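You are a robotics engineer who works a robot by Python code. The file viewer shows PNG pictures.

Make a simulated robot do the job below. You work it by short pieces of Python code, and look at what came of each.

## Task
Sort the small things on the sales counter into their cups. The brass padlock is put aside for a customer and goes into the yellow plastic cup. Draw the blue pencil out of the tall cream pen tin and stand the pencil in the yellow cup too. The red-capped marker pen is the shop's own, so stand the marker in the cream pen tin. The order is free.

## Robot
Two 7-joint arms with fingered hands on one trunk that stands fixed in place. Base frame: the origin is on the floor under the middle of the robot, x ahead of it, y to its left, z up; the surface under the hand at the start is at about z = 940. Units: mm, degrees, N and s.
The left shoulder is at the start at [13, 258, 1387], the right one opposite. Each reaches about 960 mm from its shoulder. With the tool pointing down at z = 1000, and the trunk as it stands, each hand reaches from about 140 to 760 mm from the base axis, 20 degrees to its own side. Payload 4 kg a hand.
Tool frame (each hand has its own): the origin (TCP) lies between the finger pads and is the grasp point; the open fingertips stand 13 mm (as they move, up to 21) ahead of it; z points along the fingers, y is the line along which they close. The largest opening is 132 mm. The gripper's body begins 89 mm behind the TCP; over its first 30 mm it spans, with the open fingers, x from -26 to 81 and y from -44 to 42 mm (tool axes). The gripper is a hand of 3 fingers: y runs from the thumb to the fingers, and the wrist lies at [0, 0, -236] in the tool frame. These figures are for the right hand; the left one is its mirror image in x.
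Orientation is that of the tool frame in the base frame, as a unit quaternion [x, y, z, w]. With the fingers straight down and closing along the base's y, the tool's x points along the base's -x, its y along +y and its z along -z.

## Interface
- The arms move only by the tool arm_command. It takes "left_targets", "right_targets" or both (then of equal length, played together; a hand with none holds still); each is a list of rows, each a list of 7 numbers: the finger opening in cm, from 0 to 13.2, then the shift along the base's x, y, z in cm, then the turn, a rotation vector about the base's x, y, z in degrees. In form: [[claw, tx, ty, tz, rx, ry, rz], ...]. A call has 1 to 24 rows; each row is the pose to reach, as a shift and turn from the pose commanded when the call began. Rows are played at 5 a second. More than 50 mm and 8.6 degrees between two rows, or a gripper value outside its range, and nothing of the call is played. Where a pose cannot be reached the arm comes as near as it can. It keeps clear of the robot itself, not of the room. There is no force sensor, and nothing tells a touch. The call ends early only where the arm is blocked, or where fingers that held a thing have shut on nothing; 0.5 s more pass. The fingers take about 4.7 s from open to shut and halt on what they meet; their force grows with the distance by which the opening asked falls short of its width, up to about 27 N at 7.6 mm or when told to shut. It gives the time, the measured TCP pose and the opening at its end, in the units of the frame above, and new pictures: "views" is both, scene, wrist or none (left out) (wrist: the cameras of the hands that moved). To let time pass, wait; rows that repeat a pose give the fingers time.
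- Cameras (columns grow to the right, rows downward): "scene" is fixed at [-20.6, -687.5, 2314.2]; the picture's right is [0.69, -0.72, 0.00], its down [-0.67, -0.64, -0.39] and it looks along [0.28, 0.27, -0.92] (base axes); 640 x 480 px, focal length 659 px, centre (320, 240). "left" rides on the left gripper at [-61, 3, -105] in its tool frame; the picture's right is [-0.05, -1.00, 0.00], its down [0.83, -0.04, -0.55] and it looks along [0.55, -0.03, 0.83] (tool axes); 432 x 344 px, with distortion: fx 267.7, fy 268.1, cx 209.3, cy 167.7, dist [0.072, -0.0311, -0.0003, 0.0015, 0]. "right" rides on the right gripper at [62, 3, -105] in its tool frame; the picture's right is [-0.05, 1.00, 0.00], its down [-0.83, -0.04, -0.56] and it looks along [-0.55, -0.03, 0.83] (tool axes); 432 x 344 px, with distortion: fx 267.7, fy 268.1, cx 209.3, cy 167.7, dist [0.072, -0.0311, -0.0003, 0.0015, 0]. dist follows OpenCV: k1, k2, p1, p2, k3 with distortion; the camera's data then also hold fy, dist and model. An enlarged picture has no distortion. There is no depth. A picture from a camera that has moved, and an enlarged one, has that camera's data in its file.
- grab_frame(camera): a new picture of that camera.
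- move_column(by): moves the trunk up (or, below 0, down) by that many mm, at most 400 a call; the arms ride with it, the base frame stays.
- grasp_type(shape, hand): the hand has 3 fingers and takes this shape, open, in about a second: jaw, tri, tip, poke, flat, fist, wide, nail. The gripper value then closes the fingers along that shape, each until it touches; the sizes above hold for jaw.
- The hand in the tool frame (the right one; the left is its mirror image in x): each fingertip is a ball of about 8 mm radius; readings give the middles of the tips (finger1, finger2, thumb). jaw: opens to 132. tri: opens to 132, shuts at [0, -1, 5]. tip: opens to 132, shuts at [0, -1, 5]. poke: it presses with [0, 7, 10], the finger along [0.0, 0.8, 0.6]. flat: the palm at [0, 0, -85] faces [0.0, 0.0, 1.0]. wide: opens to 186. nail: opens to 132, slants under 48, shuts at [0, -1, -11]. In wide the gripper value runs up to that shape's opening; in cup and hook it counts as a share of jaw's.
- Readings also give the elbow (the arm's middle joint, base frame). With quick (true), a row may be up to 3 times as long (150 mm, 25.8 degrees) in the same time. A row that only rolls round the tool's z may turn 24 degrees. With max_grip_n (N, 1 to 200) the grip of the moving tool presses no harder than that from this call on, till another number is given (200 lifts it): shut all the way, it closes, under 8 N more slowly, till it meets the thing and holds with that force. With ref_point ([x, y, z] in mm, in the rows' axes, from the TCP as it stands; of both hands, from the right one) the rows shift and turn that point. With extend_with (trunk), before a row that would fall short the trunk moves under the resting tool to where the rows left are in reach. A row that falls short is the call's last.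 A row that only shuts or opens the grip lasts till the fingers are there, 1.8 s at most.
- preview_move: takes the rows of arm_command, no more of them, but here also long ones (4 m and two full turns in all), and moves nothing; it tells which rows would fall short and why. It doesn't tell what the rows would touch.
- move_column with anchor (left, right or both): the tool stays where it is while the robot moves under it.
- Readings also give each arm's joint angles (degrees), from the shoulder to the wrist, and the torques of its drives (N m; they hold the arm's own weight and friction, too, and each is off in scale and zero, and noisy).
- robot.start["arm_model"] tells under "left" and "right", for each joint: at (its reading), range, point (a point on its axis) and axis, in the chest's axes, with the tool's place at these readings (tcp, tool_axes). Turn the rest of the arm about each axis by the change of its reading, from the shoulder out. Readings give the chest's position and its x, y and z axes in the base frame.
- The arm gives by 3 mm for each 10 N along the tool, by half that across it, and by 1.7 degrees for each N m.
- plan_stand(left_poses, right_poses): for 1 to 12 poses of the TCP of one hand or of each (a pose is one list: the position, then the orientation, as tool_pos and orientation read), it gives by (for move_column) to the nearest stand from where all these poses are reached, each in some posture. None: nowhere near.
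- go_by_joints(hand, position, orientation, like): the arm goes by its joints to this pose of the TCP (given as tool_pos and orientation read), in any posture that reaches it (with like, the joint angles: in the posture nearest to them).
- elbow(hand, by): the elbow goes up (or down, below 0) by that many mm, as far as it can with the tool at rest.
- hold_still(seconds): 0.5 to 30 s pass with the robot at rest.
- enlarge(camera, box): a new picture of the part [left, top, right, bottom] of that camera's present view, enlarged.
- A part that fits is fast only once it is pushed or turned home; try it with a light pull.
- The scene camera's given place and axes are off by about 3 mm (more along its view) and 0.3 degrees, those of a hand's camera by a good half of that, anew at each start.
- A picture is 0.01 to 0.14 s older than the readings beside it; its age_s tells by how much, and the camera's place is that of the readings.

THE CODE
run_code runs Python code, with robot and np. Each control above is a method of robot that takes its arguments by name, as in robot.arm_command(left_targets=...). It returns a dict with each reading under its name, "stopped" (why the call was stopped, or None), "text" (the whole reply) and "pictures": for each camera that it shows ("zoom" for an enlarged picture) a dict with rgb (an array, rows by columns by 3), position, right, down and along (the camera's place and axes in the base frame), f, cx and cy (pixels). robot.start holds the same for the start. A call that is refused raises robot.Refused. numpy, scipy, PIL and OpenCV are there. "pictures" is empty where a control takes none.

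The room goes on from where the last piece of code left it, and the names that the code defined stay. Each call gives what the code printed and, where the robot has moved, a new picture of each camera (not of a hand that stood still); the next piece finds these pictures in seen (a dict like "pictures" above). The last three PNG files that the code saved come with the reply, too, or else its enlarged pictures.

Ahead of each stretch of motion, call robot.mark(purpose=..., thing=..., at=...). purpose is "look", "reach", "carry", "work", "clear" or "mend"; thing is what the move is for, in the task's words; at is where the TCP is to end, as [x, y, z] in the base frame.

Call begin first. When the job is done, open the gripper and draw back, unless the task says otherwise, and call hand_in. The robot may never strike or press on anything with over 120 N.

Request:
begin()

```text
The code runs in /workdir/runs/start0.
clock: 0.0
left_tool_pos: [407.8, -82.0, 1343.5]
left_orientation: [0.0, 1.0, 0.001, -0.001]
left_opening: 131.9
left_shape: jaw
left_fingertips: [[-12.2, 73.3, 5.3], [11.5, 74.2, 4.7], [0.0, -74.8, 4.3]]
left_joint angles: [111.9, 9.1, -87.7, 79.8, -70.0, 99.0, -17.3]
left_joint torques: [14.86, 2.13, 8.83, -3.29, 0.43, 0.01, 0.02]
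left_elbow: [329.9, 280.0, 1512.1]
right_tool_pos: [379.5, -508.2, 1252.4]
right_orientation: [0.001, 1.0, 0.0, -0.001]
right_opening: 131.9
right_shape: jaw
right_fingertips: [[12.1, 73.9, 5.3], [-12.1, 74.0, 5.1], [-0.1, -74.5, 4.2]]
right_joint angles: [28.5, 100.3, -20.0, 102.3, -79.3, 96.2, 98.7]
right_joint torques: [10.21, 17.97, 11.14, -1.78, 0.76, 0.09, 0.12]
right_elbow: [15.8, -595.8, 1443.4]
trunk travel left (down, up): [-411.0, 51.0]
chest position: [-23.0, -2.7, 1386.0]
chest axes: [[1.0, 0.0002, -0.01], [-0.0002, 1.0, 0.0023], [0.01, -0.0023, 0.9999]]
at 0 s; pictures: scene, right, left
```

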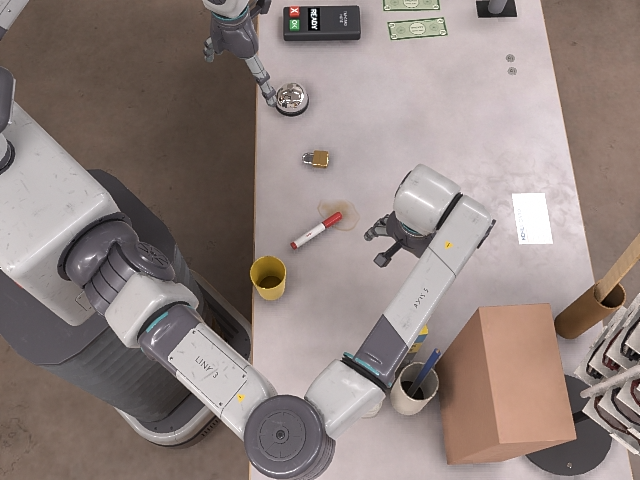

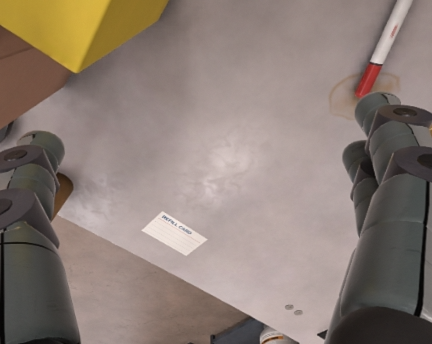

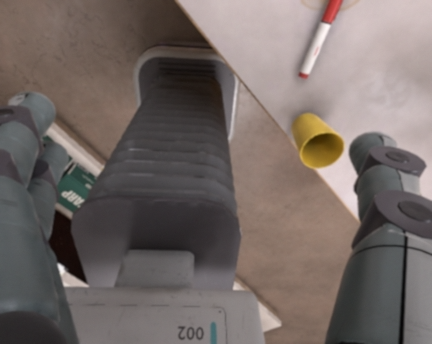

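```python
from PIL import Image
import cv2
S=robot.start
print(S.keys())
for k,v in S['pictures'].items():
    print(k,{a:b for a,b in v.items() if a!='rgb'})
print(S['arm_model'])
def save(p,n): Image.fromarray(p['rgb']).save(n)
Z={}
for n,b in dict(lock=[285,130,349,178],tin=[350,310,470,430],cup=[235,190,365,310]).items():
    r=robot.enlarge(camera='scene',box=b); Z[n]=r['pictures']['zoom']; save(Z[n],n+'.png')
    print(n,{a:b for a,b in Z[n].items() if a!='rgb'},Z[n]['rgb'].shape)
```

```text
dict_keys(['stopped', 'text', 'clock', 'left_tool_pos', 'left_orientation', 'left_opening', 'left_shape', 'left_fingertips', 'left_joint angles', 'left_joint torques', 'left_elbow', 'right_tool_pos', 'right_orientation', 'right_opening', 'right_shape', 'right_fingertips', 'right_joint angles', 'right_joint torques', 'right_elbow', 'trunk travel left (down, up)', 'chest position', 'chest axes', 'pictures', 'arm_model'])
scene {'position': array([ -20.6, -687.5, 2314.2]), 'right': array([ 0.6924, -0.7215,  0.    ]), 'down': array([-0.6651, -0.6383, -0.3876]), 'along': array([ 0.2796,  0.2684, -0.9218]), 'f': 659.4, 'cx': 320.0, 'cy': 240.0, 'age_s': 0.071}
right {'position': array([ 316.4, -502.9, 1356.6]), 'right': array([0.0519, 0.9987, 0.0023]), 'down': array([ 0.8313, -0.0446,  0.5539]), 'along': array([ 0.5533, -0.0268, -0.8326]), 'f': 267.7, 'cx': 209.3, 'cy': 167.7, 'fy': 268.1, 'dist': array([ 0.072 , -0.0311, -0.0003,  0.0015,  0.    ]), 'model': 'radial', 'age_s': 0.093}
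left {'position': array([ 468.9,  -78.6, 1448.1]), 'right': array([ 0.0518, -0.9986, -0.001 ]), 'down': array([-0.83  , -0.0436,  0.5561]), 'along': array([-0.5555, -0.0279, -0.8311]), 'f': 267.7, 'cx': 209.3, 'cy': 167.7, 'fy': 268.1, 'dist': array([ 0.072 , -0.0311, -0.0003,  0.0015,  0.    ]), 'model': 'radial', 'age_s': 0.07}
{'left': {'at': [111.92, 9.12, -87.66, 79.75, -69.98, 99.04, -17.28], 'range': [[-66.0, 170.0], [-23.0, 147.0], [-147.0, 147.0], [2.0, 144.0], [-164.0, 164.0], [-115.0, 115.0], [-172.0, 172.0]], 'point': [[36.9, 187.8, 0.4], [36.9, 261.4, 0.3], [130.1, 277.6, 38.0], [351.8, 284.4, 129.2], [414.3, 182.6, 159.7], [426.0, -75.4, 200.5], [426.6, -75.6, 145.5]], 'axis': [[0.0, -1.0, 0.0023], [-0.3755, 0.0022, 0.9268], [-0.9151, -0.1593, -0.3704], [0.3812, -0.0425, -0.9235], [-0.2921, 0.9422, -0.1639], [0.9546, 0.2976, 0.0095], [-0.0111, 0.0036, 0.9999]], 'slides': [False, False, False, False, False, False, False], 'tcp': [428.7, -76.3, -35.8], 'tool_axes': [[-0.9999, -0.0005, -0.0111], [-0.0005, 1.0, -0.0037], [0.0111, -0.0036, -0.9999]]}, 'right': {'at': [28.48, 100.33, -19.95, 102.35, -79.31, 96.18, 98.69], 'range': [[-66.0, 170.0], [-23.0, 147.0], [-147.0, 147.0], [2.0, 144.0], [-164.0, 164.0], [-115.0, 115.0], [-172.0, 172.0]], 'point': [[36.8, -181.4, 1.3], [36.8, -255.0, 1.5], [28.1, -355.2, 17.7], [38.8, -590.9, 60.6], [159.7, -603.6, 80.6], [398.4, -501.0, 110.1], [399.0, -501.2, 55.1]], 'axis': [[0.0, -1.0, 0.0023], [-0.8779, -0.0011, -0.4788], [-0.0859, -0.9834, 0.1597], [-0.1432, 0.1708, 0.9748], [0.9815, 0.1508, 0.1178], [-0.1513, 0.9885, -0.0052], [0.0109, -0.0036, -0.9999]], 'slides': [False, False, False, False, False, False, False], 'tcp': [401.0, -501.9, -126.2], 'tool_axes': [[-0.9999, -0.0002, -0.0109], [-0.0001, 1.0, -0.0036], [0.0109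, -0.0036, -0.9999]]}}
lock {'position': array([ -20.6, -687.5, 2314.2]), 'right': array([ 0.6924, -0.7215,  0.    ]), 'down': array([-0.6651, -0.6383, -0.3876]), 'along': array([ 0.2796,  0.2684, -0.9218]), 'f': 6593.9, 'cx': 350.0, 'cy': 1100.0, 'age_s': 0.071} (480, 640, 3)
tin {'position': array([ -20.6, -687.5, 2314.2]), 'right': array([ 0.6924, -0.7215,  0.    ]), 'down': array([-0.6651, -0.6383, -0.3876]), 'along': array([ 0.2796,  0.2684, -0.9218]), 'f': 2637.6, 'cx': -40.0, 'cy': -280.0, 'age_s': 0.071} (480, 640, 3)
cup {'position': array([ -20.6, -687.5, 2314.2]), 'right': array([ 0.6924, -0.7215,  0.    ]), 'down': array([-0.6651, -0.6383, -0.3876]), 'along': array([ 0.2796,  0.2684, -0.9218]), 'f': 2637.6, 'cx': 400.0, 'cy': 200.0, 'age_s': 0.071} (480, 640, 3)
at 0 s; pictures: lock.png, tin.png, cup.png
```

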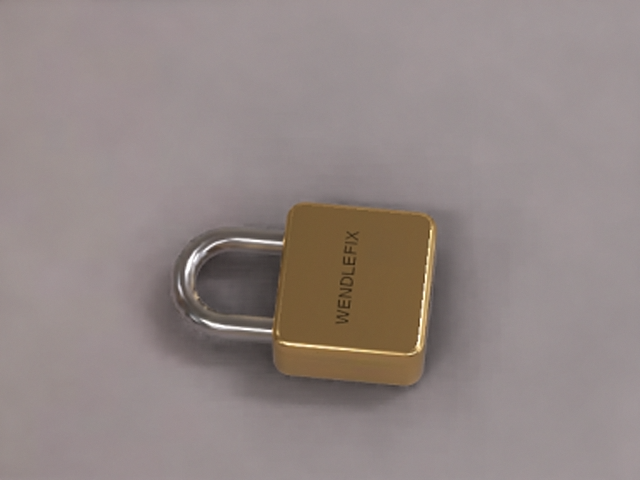

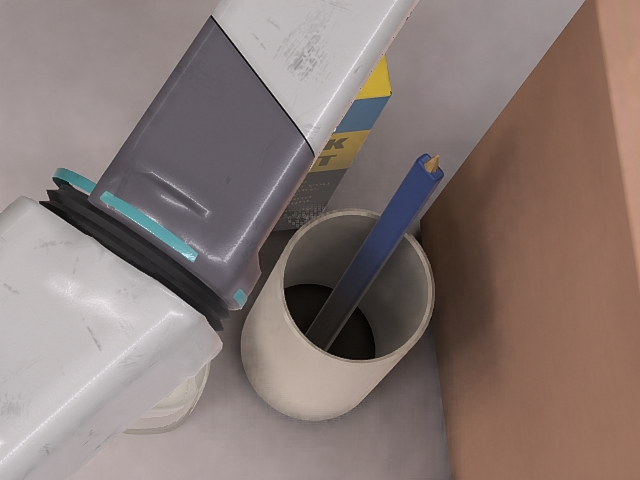

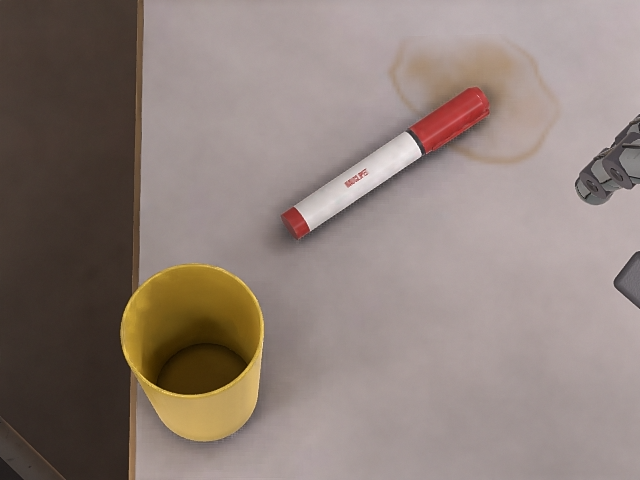

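```python
from scipy.spatial.transform import Rotation as Rot
def ray(p,u,v):
    if 'dist' in p and p.get('dist') is not None and np.any(p['dist']):
        K=np.array([[p['f'],0,p['cx']],[0,p.get('fy',p['f']),p['cy']],[0,0,1]])
        x,y=cv2.undistortPoints(np.array([[[u,v]]],float),K,np.array(p['dist'])).ravel()
    else:
        x=(u-p['cx'])/p['f']; y=(v-p['cy'])/p.get('fy',p['f'])
    d=p['along']+x*p['right']+y*p['down']
    return np.array(p['position']),d/np.linalg.norm(d)
def onz(p,u,v,z):
    o,d=ray(p,u,v); return o+d*(z-o[2])/d[2]
def proj(p,X):
    X=np.array(X,float)-p['position']
    x=X@p['right']/(X@p['along']); y=X@p['down']/(X@p['along'])
    if 'dist' in p and p.get('dist') is not None:
        k1,k2,p1,p2,k3=p['dist']; r2=x*x+y*y; s=1+k1*r2+k2*r2**2+k3*r2**3
        x,y=x*s+2*p1*x*y+p2*(r2+2*x*x), y*s+p1*(r2+2*y*y)+2*p2*x*y
    return np.array([p['cx']+p['f']*x,p['cy']+p.get('fy',p['f'])*y]).T
def tri(*rays):
    A=np.zeros((3,3));b=np.zeros(3)
    for o,d in rays:
        M=np.eye(3)-np.outer(d,d);A+=M;b+=M@o
    X=np.linalg.solve(A,b)
    return X,[np.linalg.norm((np.eye(3)-np.outer(d,d))@(X-o)) for o,d in rays]
np.set_printoptions(precision=1,suppress=True)
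def zoom(cam,b,n):
    r=robot.enlarge(camera=cam,box=[int(round(x)) for x in b]); Z[n]=r['pictures']['zoom']; save(Z[n],n+'.png'); print(n,Z[n]['rgb'].shape,Z[n]['f']); return Z[n]
zoom('left',[270,95,370,180],'lcup')
zoom('left',[270,0,380,90],'lmark')
zoom('right',[0,0,200,150],'rbox')
```

```text
lcup (343, 432, 3) 1091.8
lmark (343, 432, 3) 1045.9
rbox (343, 432, 3) 595.1
at 0 s; pictures: lcup.png, lmark.png, rbox.png
```

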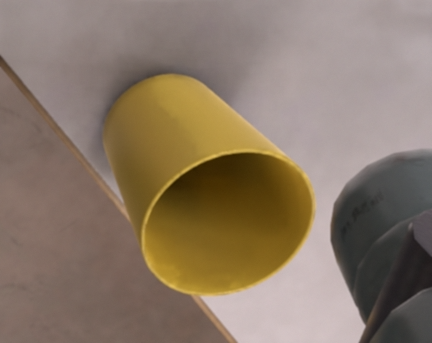

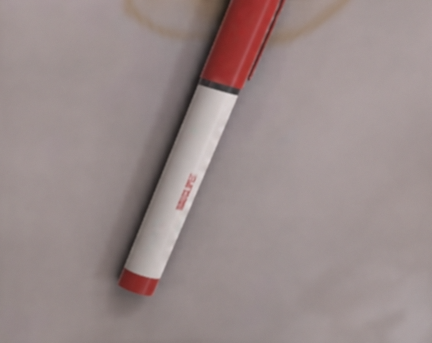

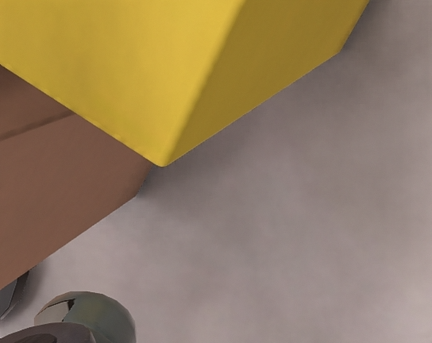

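```python
from scipy.optimize import least_squares
print('ring',tri(ray(Z['cup'],416,142),ray(Z['lmark'],220,87)))
print('end',tri(ray(Z['cup'],303,219),ray(Z['lmark'],142,274)))
print('logo',tri(ray(Z['cup'],356,178),ray(Z['lmark'],187,192)))
sc=S['pictures']['scene'];rc=S['pictures']['right']
for a,b in [((510,58),(290,307)),((512,71),(298,313)),((510,58),(298,313)),((512,71),(290,307))]: print(tri(ray(sc,*a),ray(rc,*b)))
print('card',tri(ray(sc,532,218),ray(rc,174,233)))
rim1=[(121,335),(133,296),(160,272),(196,264),(230,273),(255,298),(264,328),(256,360),(230,386),(190,397),(155,389),(131,366)]
rim2=[(141,238),(153,203),(185,170),(222,153),(255,150),(290,160),(310,183),(314,208),(303,243),(275,274),(240,291),(205,295),(170,286),(148,265)]
def res(x):
    r=[]
    for p,pts in ((Z['cup'],rim1),(Z['lcup'],rim2)):
        for u,v in pts: r.append(np.linalg.norm(onz(p,u,v,x[2])[:2]-x[:2])-x[3])
    return r
s=least_squares(res,[200,-330,1040,35]);print('cup rim',s.x,np.std(s.fun))
for u,v in [(204,441),(165,425),(245,422)]: print(onz(Z['cup'],u,v,940))
for u,v in [(104,125),(125,90),(170,73),(200,83)]: print(onz(Z['lcup'],u,v,940))
print('marker',[onz(Z['cup'],u,v,949) for u,v in [(290,227),(416,142),(484,99)]])
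print('lock top',[onz(Z['lock'],u,v,956) for u,v in [(287,202),(436,212),(424,354),(272,343),(172,283)]])
print('lock bot',[onz(Z['lock'],u,v,940) for u,v in [(421,387),(273,375)]])
trim=[(279,275),(288,240),(315,215),(352,208),(395,223),(424,252),(435,292),(424,330),(395,356),(360,364),(322,353),(291,320)]
for z in (1040,1060,1080,1100):
    P=np.array([onz(Z['tin'],u,v,z)[:2] for u,v in trim])
    s=least_squares(lambda x:np.linalg.norm(P-x[:2],axis=1)-x[2],[*P.mean(0),35]);print(z,s.x)
P=np.array([onz(Z['tin'],u,v,940)[:2] for u,v in [(241,350),(247,380),(270,408),(310,421),(340,415)]])
s=least_squares(lambda x:np.linalg.norm(P-x[:2],axis=1)-x[2],[*P.mean(0),35]);print('base',s.x)
zoom('scene',[380,335,460,420],'tin2')
zoom('scene',[400,240,640,480],'box')
zoom('right',[310,0,432,130],'rmark')
```

```text
ring (array([ 426.1, -270.4,  945.3]), [np.float64(0.6629514192884887), np.float64(0.6629514192883592)])
end (array([ 347.6, -256.8,  945. ]), [np.float64(1.298584380874782), np.float64(1.2985843808749318)])
logo (array([ 384.7, -264.2,  953.4]), [np.float64(0.0055473010475628635), np.float64(0.0055473010475486275)])
(array([1120.8, -292.2,  911.1]), [np.float64(12.015880955071069), np.float64(12.015880955071145)])
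(array([1044.3, -315.7,  968.7]), [np.float64(8.743787167823402), np.float64(8.743787167823509)])
(array([1096.7, -290.6,  940.7]), [np.float64(2.0130315265828322), np.float64(2.013031526582912)])
(array([1069.2, -316.8,  938.9]), [np.float64(0.35046038585002925), np.float64(0.35046038585004985)])
card (array([ 774.4, -602.8,  931.9]), [np.float64(3.772073106047369), np.float64(3.772073106047563)])
cup rim [ 240.  -288.3 1036.8   36.6] 0.49249795283881853
[ 219.7 -308.9  940. ]
[ 211.4 -287.1  940. ]
[ 242.8 -317.4  940. ]
[ 240.7 -257.9  940. ]
[ 260.  -264.2  940. ]
[ 270.1 -284.3  940. ]
[ 265.6 -300.4  940. ]
marker [array([ 339.1, -257. ,  949. ]), array([ 425.5, -271.8,  949. ]), array([ 471.8, -281.3,  949. ])]
lock top [array([ 547.6, -121.4,  956. ]), array([ 570.1, -148.7,  956. ]), array([ 540.4, -173.1,  956. ]), array([ 517.8, -145.3,  956. ]), array([ 513.1, -117.1,  956. ])]
lock bot [array([ 540. , -172.7,  940. ]), array([ 518.1, -145.1,  940. ])]
1040 [ 285.3 -657.9   37.4]
1060 [ 280.5 -658.3   36.8]
1080 [ 275.7 -658.8   36.2]
1100 [ 270.9 -659.3   35.6]
base [ 265.4 -660.3   34.3]
tin2 (480, 640, 3) 3723.6
box (480, 640, 3) 1318.8
rmark (343, 432, 3) 726.7
at 0 s; pictures: tin2.png, box.png, rmark.png
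```

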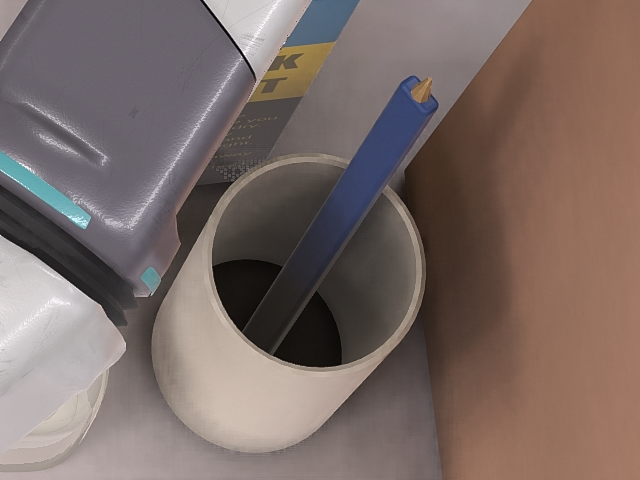

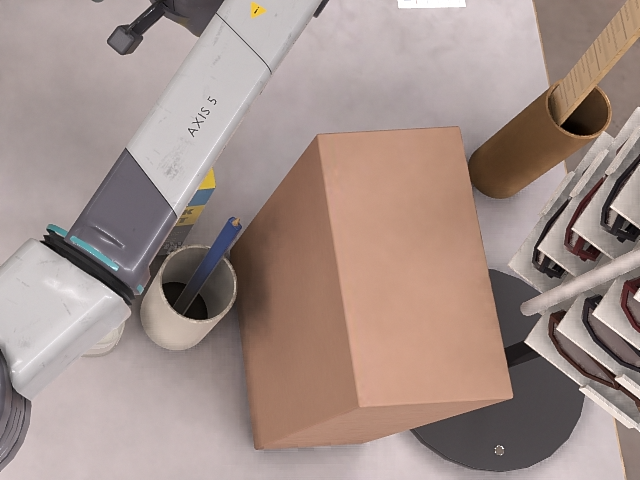

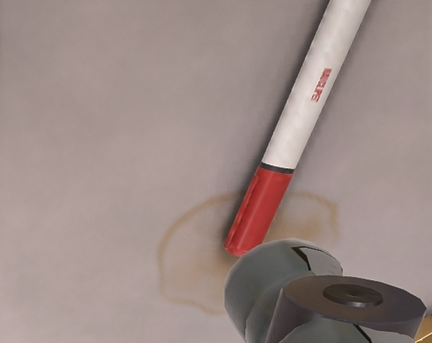

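```python
p=Z['tin2']
rimo=[(207,250),(218,203),(248,170),(300,153),(345,160),(400,197),(422,240),(426,275),(415,315),(385,352),(322,372),(270,359),(235,330),(213,290)]
bas=[(152,345),(157,385),(178,420),(215,446),(255,453),(290,447)]
inb=[(215,263),(245,259),(280,265),(320,293),(336,322),(342,355)]
def cfit(p,pts,z):
    P=np.array([onz(p,u,v,z)[:2] for u,v in pts])
    s=least_squares(lambda x:np.linalg.norm(P-x[:2],axis=1)-x[2],[*P.mean(0),35]);return s.x
for z in (1080,1100,1110,1120): print(z,cfit(p,rimo,z))
print(cfit(p,bas,940),cfit(p,inb,944))
for z in (1130,1160,1180,1200): print('top',[onz(p,u,v,z) for u,v in [(400,85),(413,74),(440,102),(428,116),(430,77)]])
for z in (945,980,1020): print('low',[onz(p,u,v,z) for u,v in [(243,333),(272,354)]])
b=Z['box']
print('box base',[onz(b,u,v,940) for u,v in [(255,449),(232,243),(365,445)]])
for z in (1200,1250,1300): print('box top',[onz(b,u,v,z) for u,v in [(358,407),(318,134),(513,398),(460,126)]])
print('carton corner',tri(ray(Z['tin'],392,96),ray(Z['rbox'],162,166)), tri(ray(Z['tin'],386,54),ray(Z['rbox'],162,166)))
print('cup inner bottom',cfit(Z['cup'],[(158,381),(168,360),(185,347),(205,343),(228,348),(246,363)],943))
zoom('scene',[190,0,320,120],'lhand')
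zoom('scene',[350,195,450,275],'rhand')
zoom('scene',[415,340,455,375],'ptop')
```

```text
1080 [ 275.9 -659.1   36.1]
1100 [ 271.1 -659.6   35.5]
1110 [ 268.7 -659.8   35.2]
1120 [ 266.3 -660.    34.9]
[ 266.6 -660.3   35.2] [ 267.6 -659.9   33.3]
top [array([ 325.7, -643.2, 1130. ]), array([ 331.4, -643.9, 1130. ]), array([ 330.3, -656. , 1130. ]), array([ 324.2, -656.1, 1130. ]), array([ 334.4, -648.5, 1130. ])]
top [array([ 316.9, -644.3, 1160. ]), array([ 322.4, -645. , 1160. ]), array([ 321.4, -656.8, 1160. ]), array([ 315.4, -656.9, 1160. ]), array([ 325.4, -649.4, 1160. ])]
top [array([ 311.1, -645. , 1180. ]), array([ 316.5, -645.7, 1180. ]), array([ 315.5, -657.3, 1180. ]), array([ 309.6, -657.5, 1180. ]), array([ 319.4, -650.1, 1180. ])]
top [array([ 305.2, -645.8, 1200. ]), array([ 310.5, -646.4, 1200. ]), array([ 309.6, -657.9, 1200. ]), array([ 303.8, -658. , 1200. ]), array([ 313.4, -650.8, 1200. ])]
low [array([ 270.2, -653.9,  945. ]), array([ 271.8, -666.4,  945. ])]
low [array([ 262.7, -654.7,  980. ]), array([ 264.3, -666.9,  980. ])]
low [array([ 254.2, -655.7, 1020. ]), array([ 255.7, -667.6, 1020. ])]
box base [array([ 223.3, -802.8,  940. ]), array([ 365.2, -654.5,  940. ]), array([ 301.6, -879. ,  940. ])]
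box top [array([ 260. , -820.6, 1200. ]), array([ 418.7, -653.2, 1200. ]), array([ 352.9, -907.3, 1200. ]), array([ 511.1, -738.9, 1200. ])]
box top [array([ 247.4, -814.7, 1250. ]), array([ 399. , -654.8, 1250. ]), array([ 336.1, -897.4, 1250. ]), array([ 487.2, -736.6, 1250. ])]
box top [array([ 234.8, -808.7, 1300. ]), array([ 379.3, -656.3, 1300. ]), array([ 319.4, -887.5, 1300. ]), array([ 463.4, -734.3, 1300. ])]
carton corner (array([ 358.9, -616.3, 1116.2]), [np.float64(13.419967430857923), np.float64(13.419967430858051)]) (array([ 357.4, -603. , 1146.1]), [np.float64(8.084561411885197), np.float64(8.08456141188535)])
cup inner bottom [ 240.8 -288.5   26.3]
lhand (480, 640, 3) 2637.6
rhand (480, 640, 3) 3956.4
ptop (480, 640, 3) 9043.1
at 0 s; pictures: lhand.png, rhand.png, ptop.png
```

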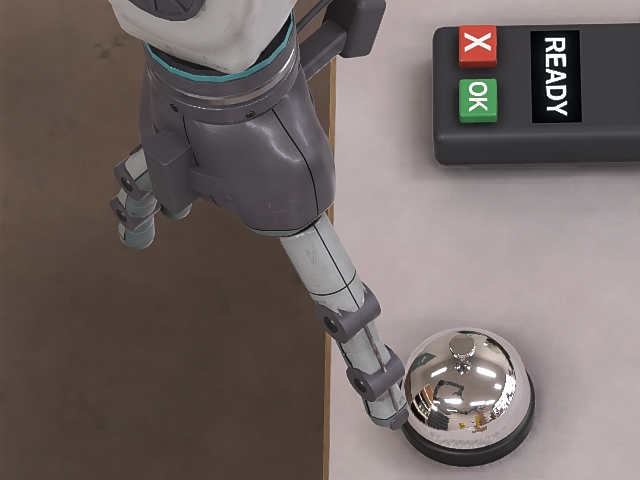

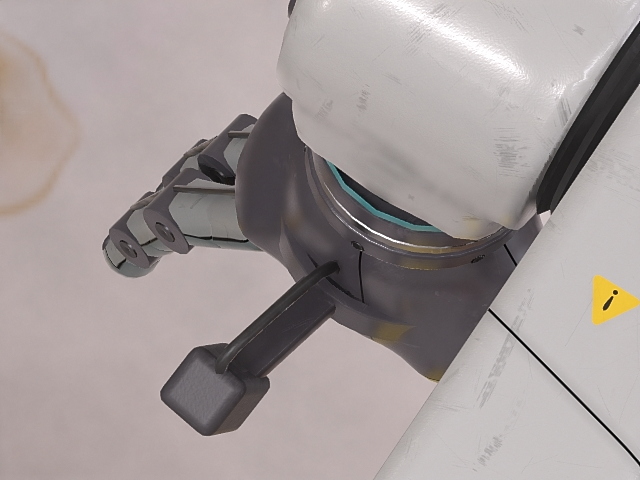

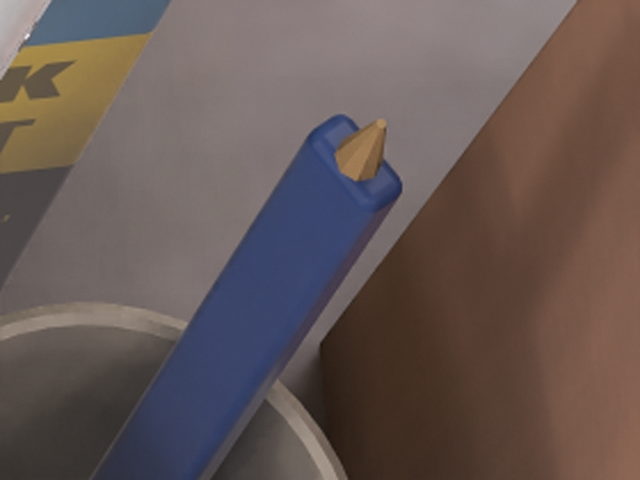

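```python
from scipy.spatial.transform import Slerp, RotationSpline
from scipy.interpolate import CubicSpline, PchipInterpolator
CMD={h:[np.array(S[h+'_tool_pos'],float),Rot.from_quat(S[h+'_orientation']),132.0] for h in('left','right')}
DOWN=Rot.from_quat([0,1,0,0])
def Rz(a): return Rot.from_euler('z',a,degrees=True)
def rows_of(h,poses):
    p0,R0,_=CMD[h]
    return [[float(o)/10,*map(float,(np.array(p)-p0)/10),*map(float,(R*R0.inv()).as_rotvec(degrees=True))] for p,R,o in poses]
def path(h,wps,step=30,astep=6.5,n=None,start=None,ease=0.25):
    W=[start or CMD[h]]+[[np.array(p,float),R,o] for p,R,o in wps]
    d=[max(np.linalg.norm(b[0]-a[0])/step,np.degrees((b[1]*a[1].inv()).magnitude())/astep,1e-3) for a,b in zip(W,W[1:])]
    t=np.r_[0,np.cumsum(d)]
    P=PchipInterpolator(t,np.array([w[0] for w in W])); O=PchipInterpolator(t,[w[2] for w in W])
    Q=np.array([w[1].as_quat() for w in W])
    for i in range(1,len(Q)):
        if Q[i]@Q[i-1]<0: Q[i]*=-1
    QI=PchipInterpolator(t,Q)
    if n is None: n=max(2,int(np.ceil(t[-1]/(1-ease))))
    u=np.linspace(0,1,2001); v=np.minimum(1,np.minimum(u,1-u)/ease+0.05); s=np.cumsum(v); s=(s-s[0])/(s[-1]-s[0])
    ts=np.interp(np.arange(1,n+1)/n,u,s)*t[-1]
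    return [[P(x),Rot.from_quat(QI(x)),float(O(x))] for x in ts]
def steps(h,poses):
    W=[CMD[h]]+poses
    return len(poses),max(np.linalg.norm(b[0]-a[0]) for a,b in zip(W,W[1:])),max(np.degrees((b[1]*a[1].inv()).magnitude()) for a,b in zip(W,W[1:]))
def show(r,h):
    print('stopped:',r['stopped'],'t',r['clock'])
    for k in('tool_pos','orientation','opening','fingertips','joint angles','joint torques','elbow'): print(' ',k,r[h+'_'+k])
def play(h,poses,**kw):
    global last
    for i in range(0,len(poses),24):
        ch=poses[i:i+24]
        last=robot.arm_command(**{h+'_targets':rows_of(h,ch)},**kw)
        if last['stopped']:
            CMD[h]=[np.array(last[h+'_tool_pos'],float),Rot.from_quat(last[h+'_orientation']),ch[-1][2]]; print(last['text']); break
        CMD[h]=[np.array(ch[-1][0],float),ch[-1][1],ch[-1][2]]
    show(last,h); return last
print('bell',onz(sc,292,101,950),'edge',onz(sc,256,150,940),onz(sc,253,350,940))
RL=Rz(-34.5)*DOWN
ps=path('left',[([516,-120,1010],RL,44)],n=17)
for i,q in enumerate(ps): q[2]=max(44,132-6*(i+1))
print(steps('left',ps))
pv=robot.preview_move(left_targets=rows_of('left',[[np.array([516,-120,1010]),RL,44],[np.array([516,-120,958]),RL,44],[np.array([500,-130,1110]),RL,44],[np.array([240,-288,1110]),RL,44],[np.array([240,-288,1020]),RL,44]]))
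print(pv['text'])
```

```text
bell [613.4  16.6 950. ] edge [458.9 -14.5 940. ] [ 116.3 -359.8  940. ]
(17, np.float64(26.789441858341984), np.float64(2.6405978819742715))
left hand would fall short: row 4, 5 (row 4: joint 2 at its end (1 is at the shoulder); short by 18.0 mm and 0.0 degrees; no clear posture reaches the last pose from here; it does with the tool turned by [-12.0, 8.0, 0.0] degrees about the base axes; with extend_with the robot looks for a place from which the rows are in reach)
left fingertips at the last pose, as now bent (base frame): [[290.0, -233.0, 1017.0], [270.0, -219.0, 1017.0], [195.0, -349.0, 1018.0]]
at 0 s; pictures: scene
```

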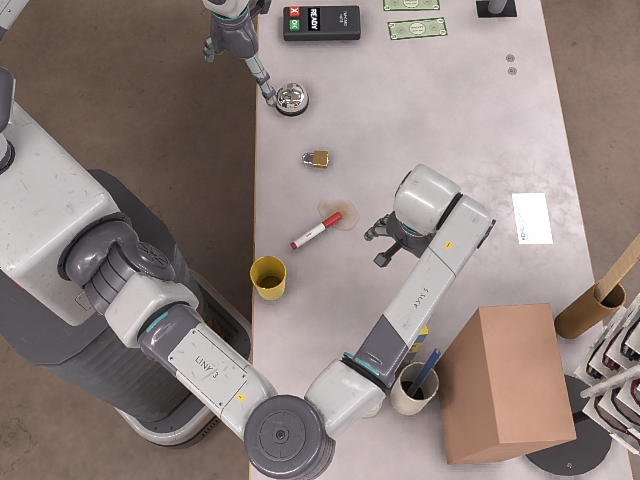

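```python
A=lambda *a: np.array(a,float)
for yaw in (113.5,145.5):
    RL=Rz(yaw)*DOWN
    pv=robot.preview_move(right_targets=rows_of('right',[[A(500,-260,1060),RL,44],[A(520,-125,1005),RL,44],[A(520,-125,958),RL,44],[A(530,-140,1020),RL,44],[A(420,-260,1090),RL,44],[A(240,-288,1110),RL,44],[A(240,-288,1020),RL,44]]))
    print(pv['text']); print(pv.keys())
```

```text
every row is in reach
right fingertips at the last pose, as now bent (base frame): [[174.0, -327.0, 1016.0], [165.0, -305.0, 1016.0], [306.0, -256.0, 1017.0]]
dict_keys(['stopped', 'text', 'every row is in reach', 'right fingertips at the last pose, as now bent (base frame)', 'pictures'])
every row is in reach
right fingertips at the last pose, as now bent (base frame): [[205.0, -354.0, 1016.0], [185.0, -341.0, 1016.0], [280.0, -224.0, 1017.0]]
dict_keys(['stopped', 'text', 'every row is in reach', 'right fingertips at the last pose, as now bent (base frame)', 'pictures'])
at 0 s; pictures: scene
```

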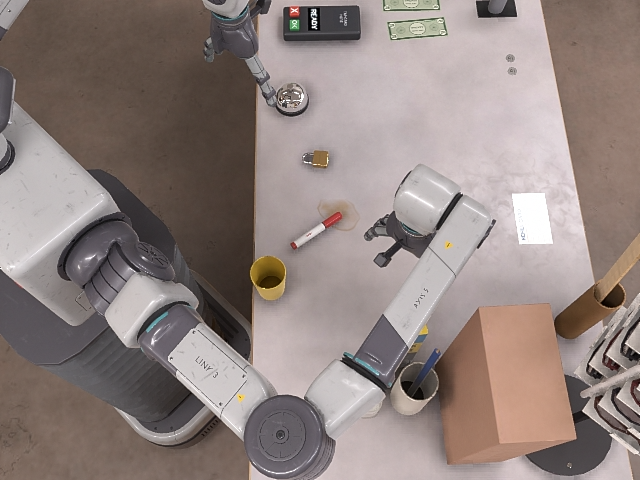

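```python
RL=Rz(113.5)*DOWN
ps=path('right',[([470,-330,1120],Rz(57)*DOWN,80),([519,-122,1000],RL,44)],n=22,ease=0.22)
for i,q in enumerate(ps): q[2]=max(44,132-5*(i+1))
print(steps('right',ps))
robot.mark(purpose='reach',thing='brass padlock',at=[519,-122,958])
r=play('right',ps)
zoom('right',[110,70,310,230],'h1')
zoom('scene',[270,90,370,190],'s1')
zoom('scene',[340,290,480,430],'s2')
```

```text
(22, np.float64(28.233215793819383), np.float64(6.649895321530791))
stopped: None t 5.4
  tool_pos [516.7, -120.3, 1001.3]
  orientation [0.837, -0.547, -0.001, -0.001]
  opening 42.6
  fingertips [[12.5, 30.3, 6.2], [-12.0, 30.3, 6.1], [0.5, -30.7, 3.8]]
  joint angles [53.6, 29.8, -58.3, 84.0, -122.6, 96.2, 19.8]
  joint torques [24.04, 1.57, 9.88, 2.68, 0.76, 0.14, 0.15]
  elbow [267.0, -406.5, 1214.6]
h1 (343, 432, 3) 578.8
s1 (480, 640, 3) 3165.1
s2 (480, 640, 3) 2260.8
at 5 s; pictures: scene, right, h1.png, s1.png, s2.png
```

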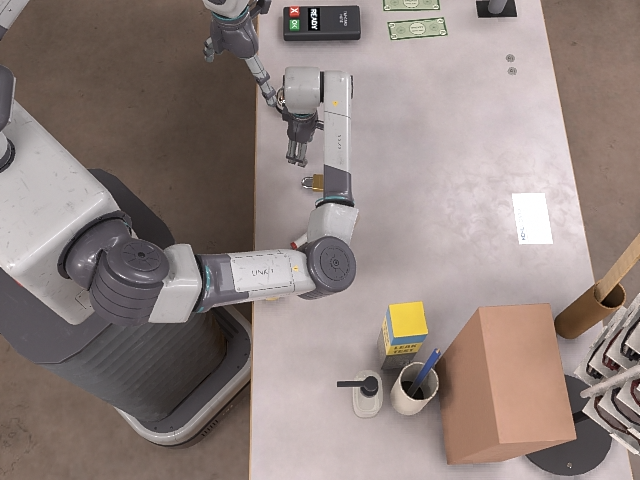

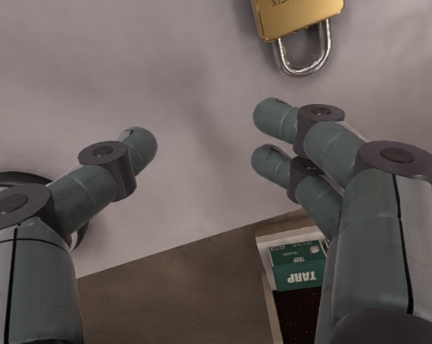

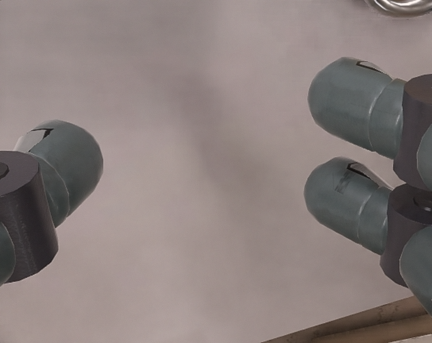

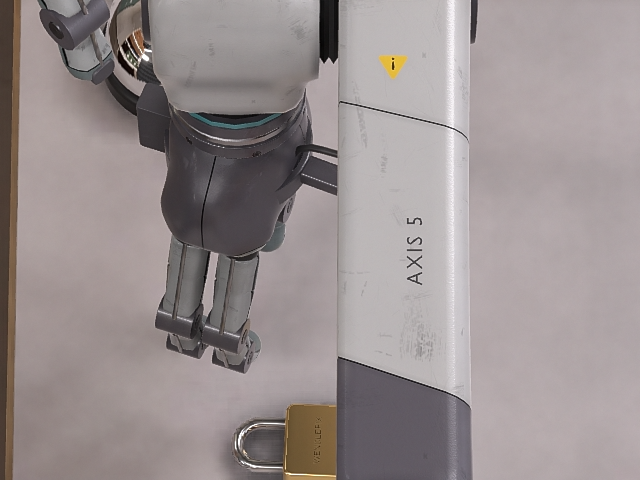

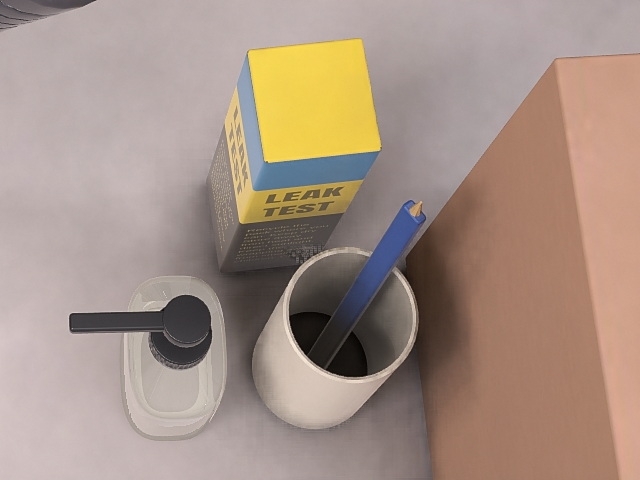

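```python
print(last['text'])
zoom('right',[230,0,370,100],'h2')
zoom('scene',[282,160,346,208],'s3')
a=S['pictures']['scene']['rgb'].astype(int); b=seen['scene']['rgb'].astype(int)
Image.fromarray(np.clip(np.abs(a-b)*3,0,255).astype('uint8')).save('diff.png')
```

```text
clock: 5.4
left_tool_pos: [407.9, -81.7, 1343.2]
left_orientation: [0.0, 1.0, 0.001, -0.001]
left_opening: 131.9
left_shape: jaw
left_fingertips: [[-12.2, 73.3, 5.3], [11.5, 74.2, 4.7], [0.0, -74.8, 4.3]]
left_joint angles: [112.0, 8.8, -87.7, 79.7, -69.9, 99.1, -17.1]
left_joint torques: [14.78, 2.74, 8.93, -3.41, 0.47, 0.02, -0.01]
left_elbow: [328.6, 278.3, 1513.9]
right_tool_pos: [516.7, -120.3, 1001.3]
right_orientation: [0.837, -0.547, -0.001, -0.001]
right_opening: 42.6
right_shape: jaw
right_fingertips: [[12.5, 30.3, 6.2], [-12.0, 30.3, 6.1], [0.5, -30.7, 3.8]]
right_joint angles: [53.6, 29.8, -58.3, 84.0, -122.6, 96.2, 19.8]
right_joint torques: [24.04, 1.57, 9.88, 2.68, 0.76, 0.14, 0.15]
right_elbow: [267.0, -406.5, 1214.6]
right joints allow a turn about the tool's z of: [170.0, -190.0]
trunk travel left (down, up): [-411.0, 51.0]
chest position: [-23.0, -0.4, 1385.1]
chest axes: [[0.9999, 0.0, -0.0112], [0.0, 1.0, 0.0009], [0.0112, -0.0009, 0.9999]]
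h2 (343, 432, 3) 847.7
s3 (480, 640, 3) 6593.9
at 5 s; pictures: h2.png, s3.png, diff.png
```

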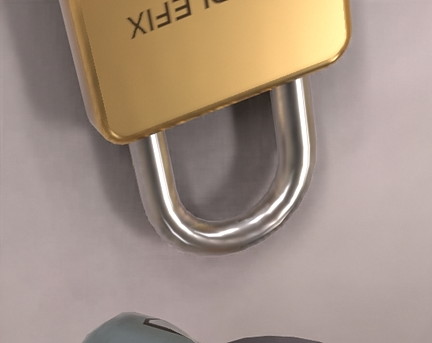

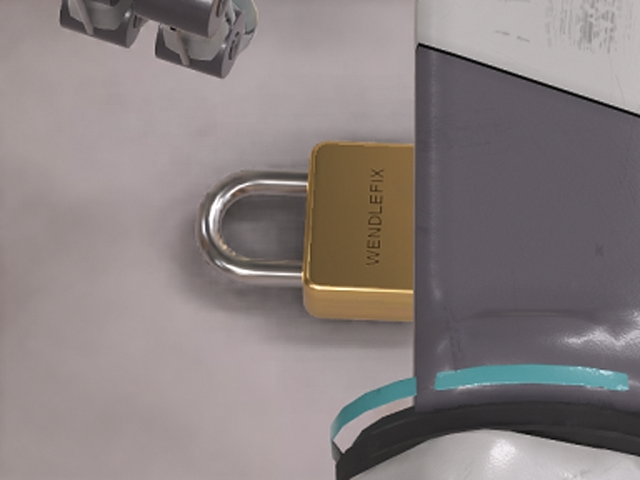

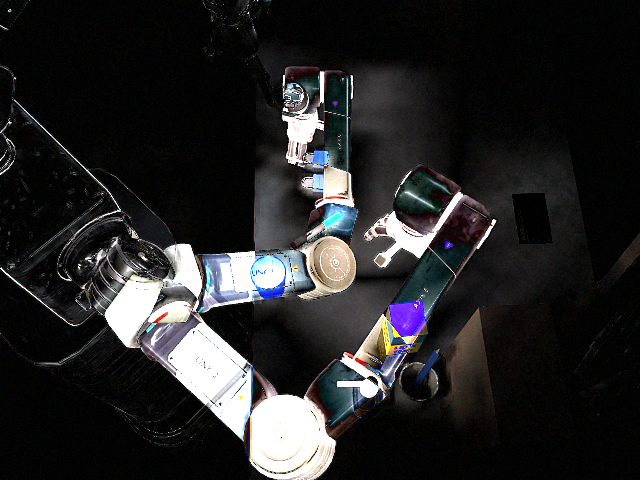

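```python
h2=Z['h2'];s3=Z['s3']
print('apex',tri(ray(h2,243,237),ray(s3,208,226)))
print('corner L',tri(ray(h2,114,134),ray(s3,316,148)))
print('corner R',tri(ray(h2,346,50),ray(s3,309,283)))
for z in (946,947,948,949):
    print(z,'hand',[onz(h2,u,v,z)[:2] for u,v in [(150,140),(159,190),(292,85),(296,140),(243,237)]])
    print(z,'scene',[onz(s3,u,v,z)[:2] for u,v in [(305,184),(255,183),(300,273),(255,272),(208,226)]])
print('body edge hand',[onz(h2,u,v,954.5) for u,v in [(135,139),(330,64)]],'side',[onz(h2,u,v,954.5) for u,v in [(70,0),(98,110),(352,0),(352,30)]])
print('body edge scene',[onz(s3,u,v,954.5) for u,v in [(309,160),(303,275)]],[onz(s3,u,v,954.5) for u,v in [(330,141),(410,143),(325,291),(410,294)]])
s2=Z['s2']
print('carton base',[onz(s2,u,v,940) for u,v in [(221,272),(207,178),(300,265)]])
for z in (1150,1170,1190): print(z,[onz(s2,u,v,z) for u,v in [(265,162),(247,50),(361,39),(381,150)]])
for uv in [(361,39),(381,150)]: print(tri(ray(s2,*uv),ray(Z['rbox'],162,166)))
for z in (940,1050,1100,1150): print('pump',z,[onz(s2,u,v,z) for u,v in [(187,319),(70,321),(172,441),(175,276),(123,380),(226,370)]])
```

```text
apex (array([ 471.5, -157.7,  945.4]), [np.float64(1.3869881827166741), np.float64(1.3869881827166985)])
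corner L (array([ 502.3, -164.3,  949.7]), [np.float64(0.4335905382204844), np.float64(0.43359053822075144)])
corner R (array([ 474.6, -188.4,  952.2]), [np.float64(0.7725680584639071), np.float64(0.7725680584638311)])
946 hand [array([ 495. , -164.9]), array([ 489.5, -158.3]), array([ 476.9, -180.7]), array([ 471.4, -173.8]), array([ 471.2, -156.5])]
946 scene [array([ 495.2, -168. ]), array([ 487.3, -159.4]), array([ 477.6, -183.5]), array([ 470.5, -175.7]), array([ 471.5, -159.4])]
947 hand [array([ 495.2, -165. ]), array([ 489.8, -158.4]), array([ 477.3, -180.7]), array([ 471.9, -173.8]), array([ 471.6, -156.6])]
947 scene [array([ 494.8, -168.4]), array([ 486.9, -159.8]), array([ 477.2, -183.8]), array([ 470.1, -176.1]), array([ 471.2, -159.8])]
948 hand [array([ 495.5, -165.1]), array([ 490.1, -158.5]), array([ 477.7, -180.7]), array([ 472.3, -173.8]), array([ 472. , -156.7])]
948 scene [array([ 494.4, -168.8]), array([ 486.5, -160.2]), array([ 476.8, -184.2]), array([ 469.8, -176.5]), array([ 470.8, -160.2])]
949 hand [array([ 495.8, -165.1]), array([ 490.4, -158.6]), array([ 478. , -180.7]), array([ 472.7, -173.8]), array([ 472.4, -156.9])]
949 scene [array([ 494.1, -169.2]), array([ 486.2, -160.6]), array([ 476.5, -184.6]), array([ 469.4, -176.8]), array([ 470.5, -160.5])]
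body edge hand [array([ 499.6, -164.8,  954.5]), array([ 476.3, -185. ,  954.5])] side [array([ 517.9, -178.4,  954.5]), array([ 507.2, -166.5,  954.5]), array([ 478.2, -193.3,  954.5]), array([ 475.8, -190.1,  954.5])]
body edge scene [array([ 497.2, -167.5,  954.5]), array([ 474.6, -187.5,  954.5])] [array([ 504.2, -167.6,  954.5]), array([ 516.7, -181.4,  954.5]), array([ 475.1, -194. ,  954.5]), array([ 488.2, -208.7,  954.5])]
carton base [array([ 273.2, -582.4,  940. ]), array([ 310.8, -537.3,  940. ]), array([ 309.8, -614.3,  940. ])]
1150 [array([ 287.6, -576.5, 1150. ]), array([ 327.1, -529. , 1150. ]), array([ 374.1, -569.1, 1150. ]), array([ 334.8, -616.3, 1150. ])]
1170 [array([ 282.3, -578.4, 1170. ]), array([ 321.1, -531.7, 1170. ]), array([ 367.3, -571.1, 1170. ]), array([ 328.7, -617.6, 1170. ])]
1190 [array([ 277. , -580.3, 1190. ]), array([ 315.1, -534.4, 1190. ]), array([ 360.6, -573.2, 1190. ]), array([ 322.6, -618.8, 1190. ])]
(array([ 352.3, -574.9, 1209.5]), [np.float64(1.5457563087091293), np.float64(1.5457563087091772)])
(array([ 358.7, -615.8, 1117.3]), [np.float64(13.399823089170823), np.float64(13.399823089170944)])
pump 940 [array([ 237.8, -586.5,  940. ]), array([ 187.9, -536.3,  940. ]), array([ 178.3, -628.3,  940. ]), array([ 252. , -563.8,  940. ]), array([ 184.3, -583.2,  940. ]), array([ 231.4, -623.8,  940. ])]
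pump 1050 [array([ 217.1, -594.6, 1050. ]), array([ 171.2, -548.4, 1050. ]), array([ 162.4, -633. , 1050. ]), array([ 230.2, -573.7, 1050. ]), array([ 167.9, -591.6, 1050. ]), array([ 211.2, -628.9, 1050. ])]
pump 1100 [array([ 207.7, -598.3, 1100. ]), array([ 163.6, -553.9, 1100. ]), array([ 155.2, -635.2, 1100. ]), array([ 220.3, -578.2, 1100. ]), array([ 160.5, -595.4, 1100. ]), array([ 202. , -631.2, 1100. ])]
pump 1150 [array([ 198.3, -602. , 1150. ]), array([ 156.1, -559.4, 1150. ]), array([ 147.9, -637.3, 1150. ]), array([ 210.4, -582.7, 1150. ]), array([ 153. , -599.2, 1150. ]), array([ 192.9, -633.5, 1150. ])]
at 5 s; pictures: none, as the robot has not moved
```

```python
AM=S['arm_model']['right']
def fk(q,rd=None):
    rd=rd or last
    C=np.array(rd['chest axes']).T; c=np.array(rd['chest position'])
    R=np.eye(3); t=np.zeros(3); P=[];Ax=[]
    for i in range(7):
        p=np.array(AM['point'][i]); a=np.array(AM['axis'][i]); a=a/np.linalg.norm(a)
        P.append(c+C@(R@p+t)); Ax.append(C@R@a)
        Ri=Rot.from_rotvec(a*np.radians(q[i]-AM['at'][i])).as_matrix()
        t=t+R@(p-Ri@p); R=R@Ri
    return c+C@(R@np.array(AM['tcp'])+t), Rot.from_matrix(C@R@np.array(AM['tool_axes']).T), np.array(P), np.array(Ax)
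def jac(q):
    p,R,P,Ax=fk(q); return p,R,P,np.vstack([np.cross(Ax,p-P).T/1000,Ax.T])
def track(q,poses,W=np.ones(7),k=0,qref=None):
    q=np.array(q,float); out=[]
    mid=np.mean(AM['range'],axis=1) if qref is None else qref
    for pt,Rt,*_ in poses:
        for it in range(5):
            p,R,P,J=jac(q); e=np.r_[(pt-p)/1000,(Rt*R.inv()).as_rotvec()]
            Ji=np.diag(W)@J.T@np.linalg.inv(J@np.diag(W)@J.T+1e-6*np.eye(6))
            q=q+np.degrees(Ji@e)
            if it==0: q=q+k*(np.eye(7)-Ji@J)@(mid-q)
        out.append(q.copy())
    return out
q1=last['right_joint angles']
print(fk(q1)[0],fk(q1)[2])
for k in (0,0.02,0.05,0.2):
    o=track(S['right_joint angles'],ps,k=k); print(k,o[-1],fk(o[-1])[2][3])
print(q1)
pp=path('right',[([483,-165,955],RL,44),([490,-175,1030],RL,44),([400,-220,1100],RL,44),([240,-288,1110],RL,44),([240,-288,1040],RL,44)])
for q in track(q1,pp)[::2]: print(q,fk(q)[0],fk(q)[2][3])
```

```text
[ 514.5 -117.4 1002.1] [[  13.8 -181.8 1385.8]
 [  13.8 -255.4 1386. ]
 [  84.5 -306.  1332.9]
 [ 270.1 -401.  1214.4]
 [ 375.7 -337.8 1210.7]
 [ 514.  -117.6 1238.4]
 [ 514.1 -117.6 1183.4]]
0 [  50.1   28.1  -52.6   83.5 -126.8   98.7   17.1] [ 263.1 -393.6 1198.7]
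0.02 [  55.6   30.6  -61.1   82.8 -120.5   94.4   19.7] [ 273.7 -404.9 1223.4]
0.05 [  61.1   32.4  -69.3   82.3 -114.7   90.3   21.8] [ 283.  -412.4 1247.4]
0.2 [-60.  177.2  13.4  87.9 -23.2  34.6   0.1] [ 324.5 -264.8 1526.3]
[53.6, 29.8, -58.3, 84.0, -122.6, 96.2, 19.8]
[  53.1   30.5  -58.3   83.5 -122.6   95.3   18.9] [ 515.9 -125.3  994.6] [ 267.  -404.9 1213.1]
[  49.9   33.9  -58.7   86.5 -122.9   92.9   18.9] [ 499.3 -143.   970.9] [ 249.9 -422.8 1205.5]
[  47.2   37.9  -58.6   89.6 -122.7   90.8   18.5] [ 483.  -164.6  955. ] [ 232.2 -442.8 1202.9]
[  50.7   39.4  -56.4   92.4 -119.5   96.1   18.9] [ 488.8 -172.  1008.6] [ 239.5 -450.6 1220.8]
[  52.8   42.7  -53.9   97.7 -115.8  100.9   20.3] [ 476.4 -185.4 1058. ] [ 236.3 -467.  1237.5]
[  50.9   50.7  -50.6  109.6 -110.7  103.6   24.3] [ 424.9 -208.9 1092.8] [ 206.6 -503.1 1252.5]
[  46.6   60.1  -47.7  120.3 -106.4  102.    27.1] [ 370.4 -233.3 1103.1] [ 165.1 -538.4 1270.4]
[  40.    74.9  -44.1  132.7 -100.9   95.2   28.8] [ 301.1 -262.7 1107.4] [ 101.2 -577.6 1316.1]
[ 35.4  90.5 -43.  141.4 -96.   84.6  27.9] [ 248.1 -284.7 1109.7] [  43.4 -595.2 1384.5]
[ 34.   92.7 -44.5 142.4 -97.4  81.4  27.7] [ 240.  -288.  1097.9] [  36.  -595.7 1393.8]
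[  30.3   90.2  -48.2  140.6 -104.3   78.2   28.4] [ 240.  -288.  1057.4] [  43.4 -595.1 1377.2]
[  28.8   88.9  -49.7  139.5 -107.2   77.    28.7] [ 240. -288. 1040.] [  46.4 -594.5 1369. ]
at 5 s; pictures: none, as the robot has not moved
```

```python
def sync(h='right'):
    CMD[h][0]=np.array(last[h+'_tool_pos'],float); CMD[h][1]=Rot.from_quat(last[h+'_orientation'])
sync()
R1=Rz(115.7)*DOWN*Rot.from_euler('x',-2.5,degrees=True)
print(R1.apply([[12.5,22,6.2],[0.5,-22,3.8]]))
robot.mark(purpose='reach',thing='brass padlock',at=[478,-161,951])
ps=path('right',[([490,-148,984],R1,44),([477.8,-161.1,966],R1,44)],step=16)
r=play('right',ps)
zoom('right',[110,40,310,200],'h3')
zoom('scene',[280,150,344,198],'s4')
```

```text
[[-14.6 -20.9  -5.2]
 [ 19.9   9.   -4.8]]
stopped: None t 6.9
  tool_pos [477.3, -161.2, 966.6]
  orientation [0.845, -0.535, -0.01, 0.019]
  opening 42.6
  fingertips [[12.5, 30.3, 6.2], [-12.0, 30.3, 6.1], [0.5, -30.7, 3.8]]
  joint angles [48.9, 36.8, -59.5, 89.8, -121.7, 94.3, 18.2]
  joint torques [21.96, 2.31, 9.91, 2.59, 0.75, 0.08, 0.09]
  elbow [239.3, -438.0, 1207.3]
h3 (343, 432, 3) 581.8
s4 (480, 640, 3) 6593.9
at 7 s; pictures: scene, right, h3.png, s4.png
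```

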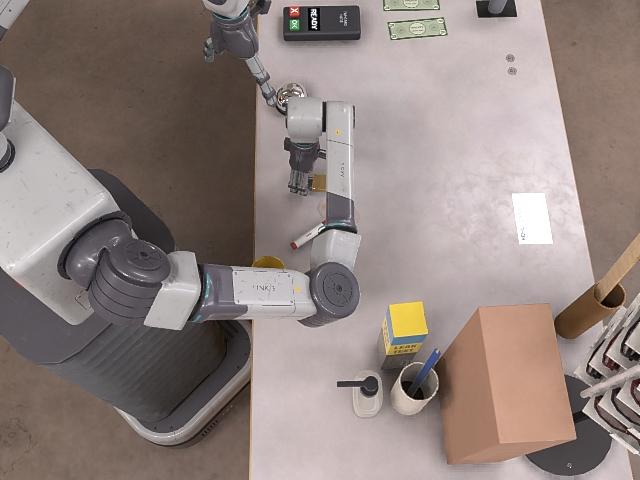

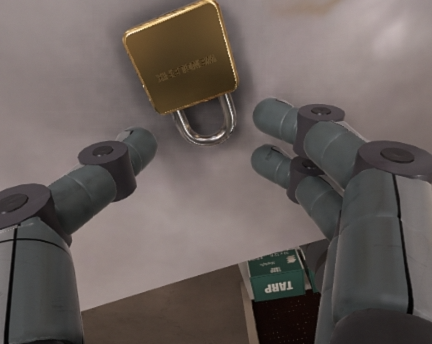

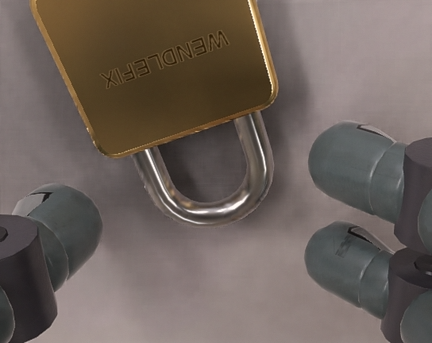

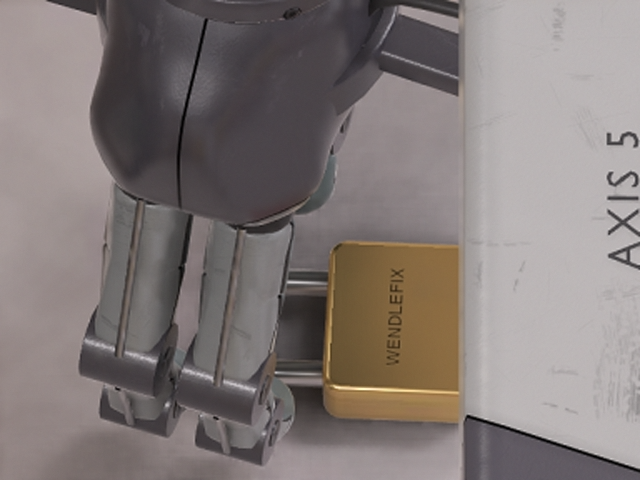

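```python
h3=Z['h3']
def tips(r=None,h='right'):
    r=r or last
    return np.array(r[h+'_tool_pos'])+Rot.from_quat(r[h+'_orientation']).apply(r[h+'_fingertips'])
def draw(p,n,balls=(),pts=(),lines=(),sc_=2):
    im=cv2.resize(p['rgb'],None,fx=sc_,fy=sc_,interpolation=cv2.INTER_CUBIC).copy()
    for c,rad in balls:
        d=c-p['position'];d=d/np.linalg.norm(d);a=np.cross(d,[0.1,0.2,1]);a/=np.linalg.norm(a);b=np.cross(d,a)
        th=np.linspace(0,6.283,40)[:,None]
        cv2.polylines(im,[(proj(p,c+rad*(np.cos(th)*a+np.sin(th)*b))*sc_).round().astype(np.int32)],True,(0,255,0),1)
    for x in pts: cv2.circle(im,tuple(int(v) for v in (proj(p,x)*sc_).round()),3,(255,0,0),-1)
    for L in lines: cv2.polylines(im,[(proj(p,np.array(L))*sc_).round().astype(np.int32)],False,(0,255,255),1)
    Image.fromarray(im).save(n+'.png')
print('apex',tri(ray(h2,243,237),ray(h3,220,212)))
print('cL',tri(ray(h2,114,134),ray(h3,104,151)))
print('cR',tri(ray(h2,346,50),ray(h3,274,99)))
print('X',tri(ray(h2,137,27),ray(h3,108,80)))
for z in (944,945,946,947): print(z,[onz(h3,u,v,z)[:2] for u,v in [(146,153),(157,183),(249,118),(259,158),(220,212)]])
for z in (952,954): print([onz(h3,u,v,z) for u,v in [(120,157),(262,109)]])
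T=tips();print(T)
draw(h3,'o',balls=[(t,8) for t in T])
```

```text
apex (array([ 473.3, -157.4,  947.5]), [np.float64(1.491069522611376), np.float64(1.4910695226111823)])
cL (array([ 503.6, -164.6,  953. ]), [np.float64(0.95851988591549), np.float64(0.9585198859156451)])
cR (array([ 474.9, -188. ,  952.3]), [np.float64(0.6840633059139593), np.float64(0.6840633059139487)])
X (array([ 507.2, -179.3,  953.3]), [np.float64(0.8142336352370111), np.float64(0.8142336352370327)])
944 [array([ 495.4, -164.5]), array([ 490.6, -158.4]), array([ 476.8, -180.6]), array([ 470.7, -172.8]), array([ 473.8, -156.6])]
945 [array([ 495.4, -164.9]), array([ 490.7, -158.8]), array([ 477. , -180.9]), array([ 471. , -173.2]), array([ 474. , -157.1])]
946 [array([ 495.5, -165.3]), array([ 490.8, -159.2]), array([ 477.2, -181.1]), array([ 471.3, -173.5]), array([ 474.2, -157.6])]
947 [array([ 495.6, -165.7]), array([ 490.9, -159.7]), array([ 477.4, -181.4]), array([ 471.5, -173.8]), array([ 474.5, -158. ])]
[array([ 500.9, -164.8,  952. ]), array([ 476.8, -185.5,  952. ])]
[array([ 500.9, -165.6,  954. ]), array([ 477.3, -186. ,  954. ])]
[[ 455.1 -185.6  961.7]
 [ 444.6 -163.4  961.8]
 [ 505.1 -148.6  961.5]]
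at 7 s; pictures: o.png
```

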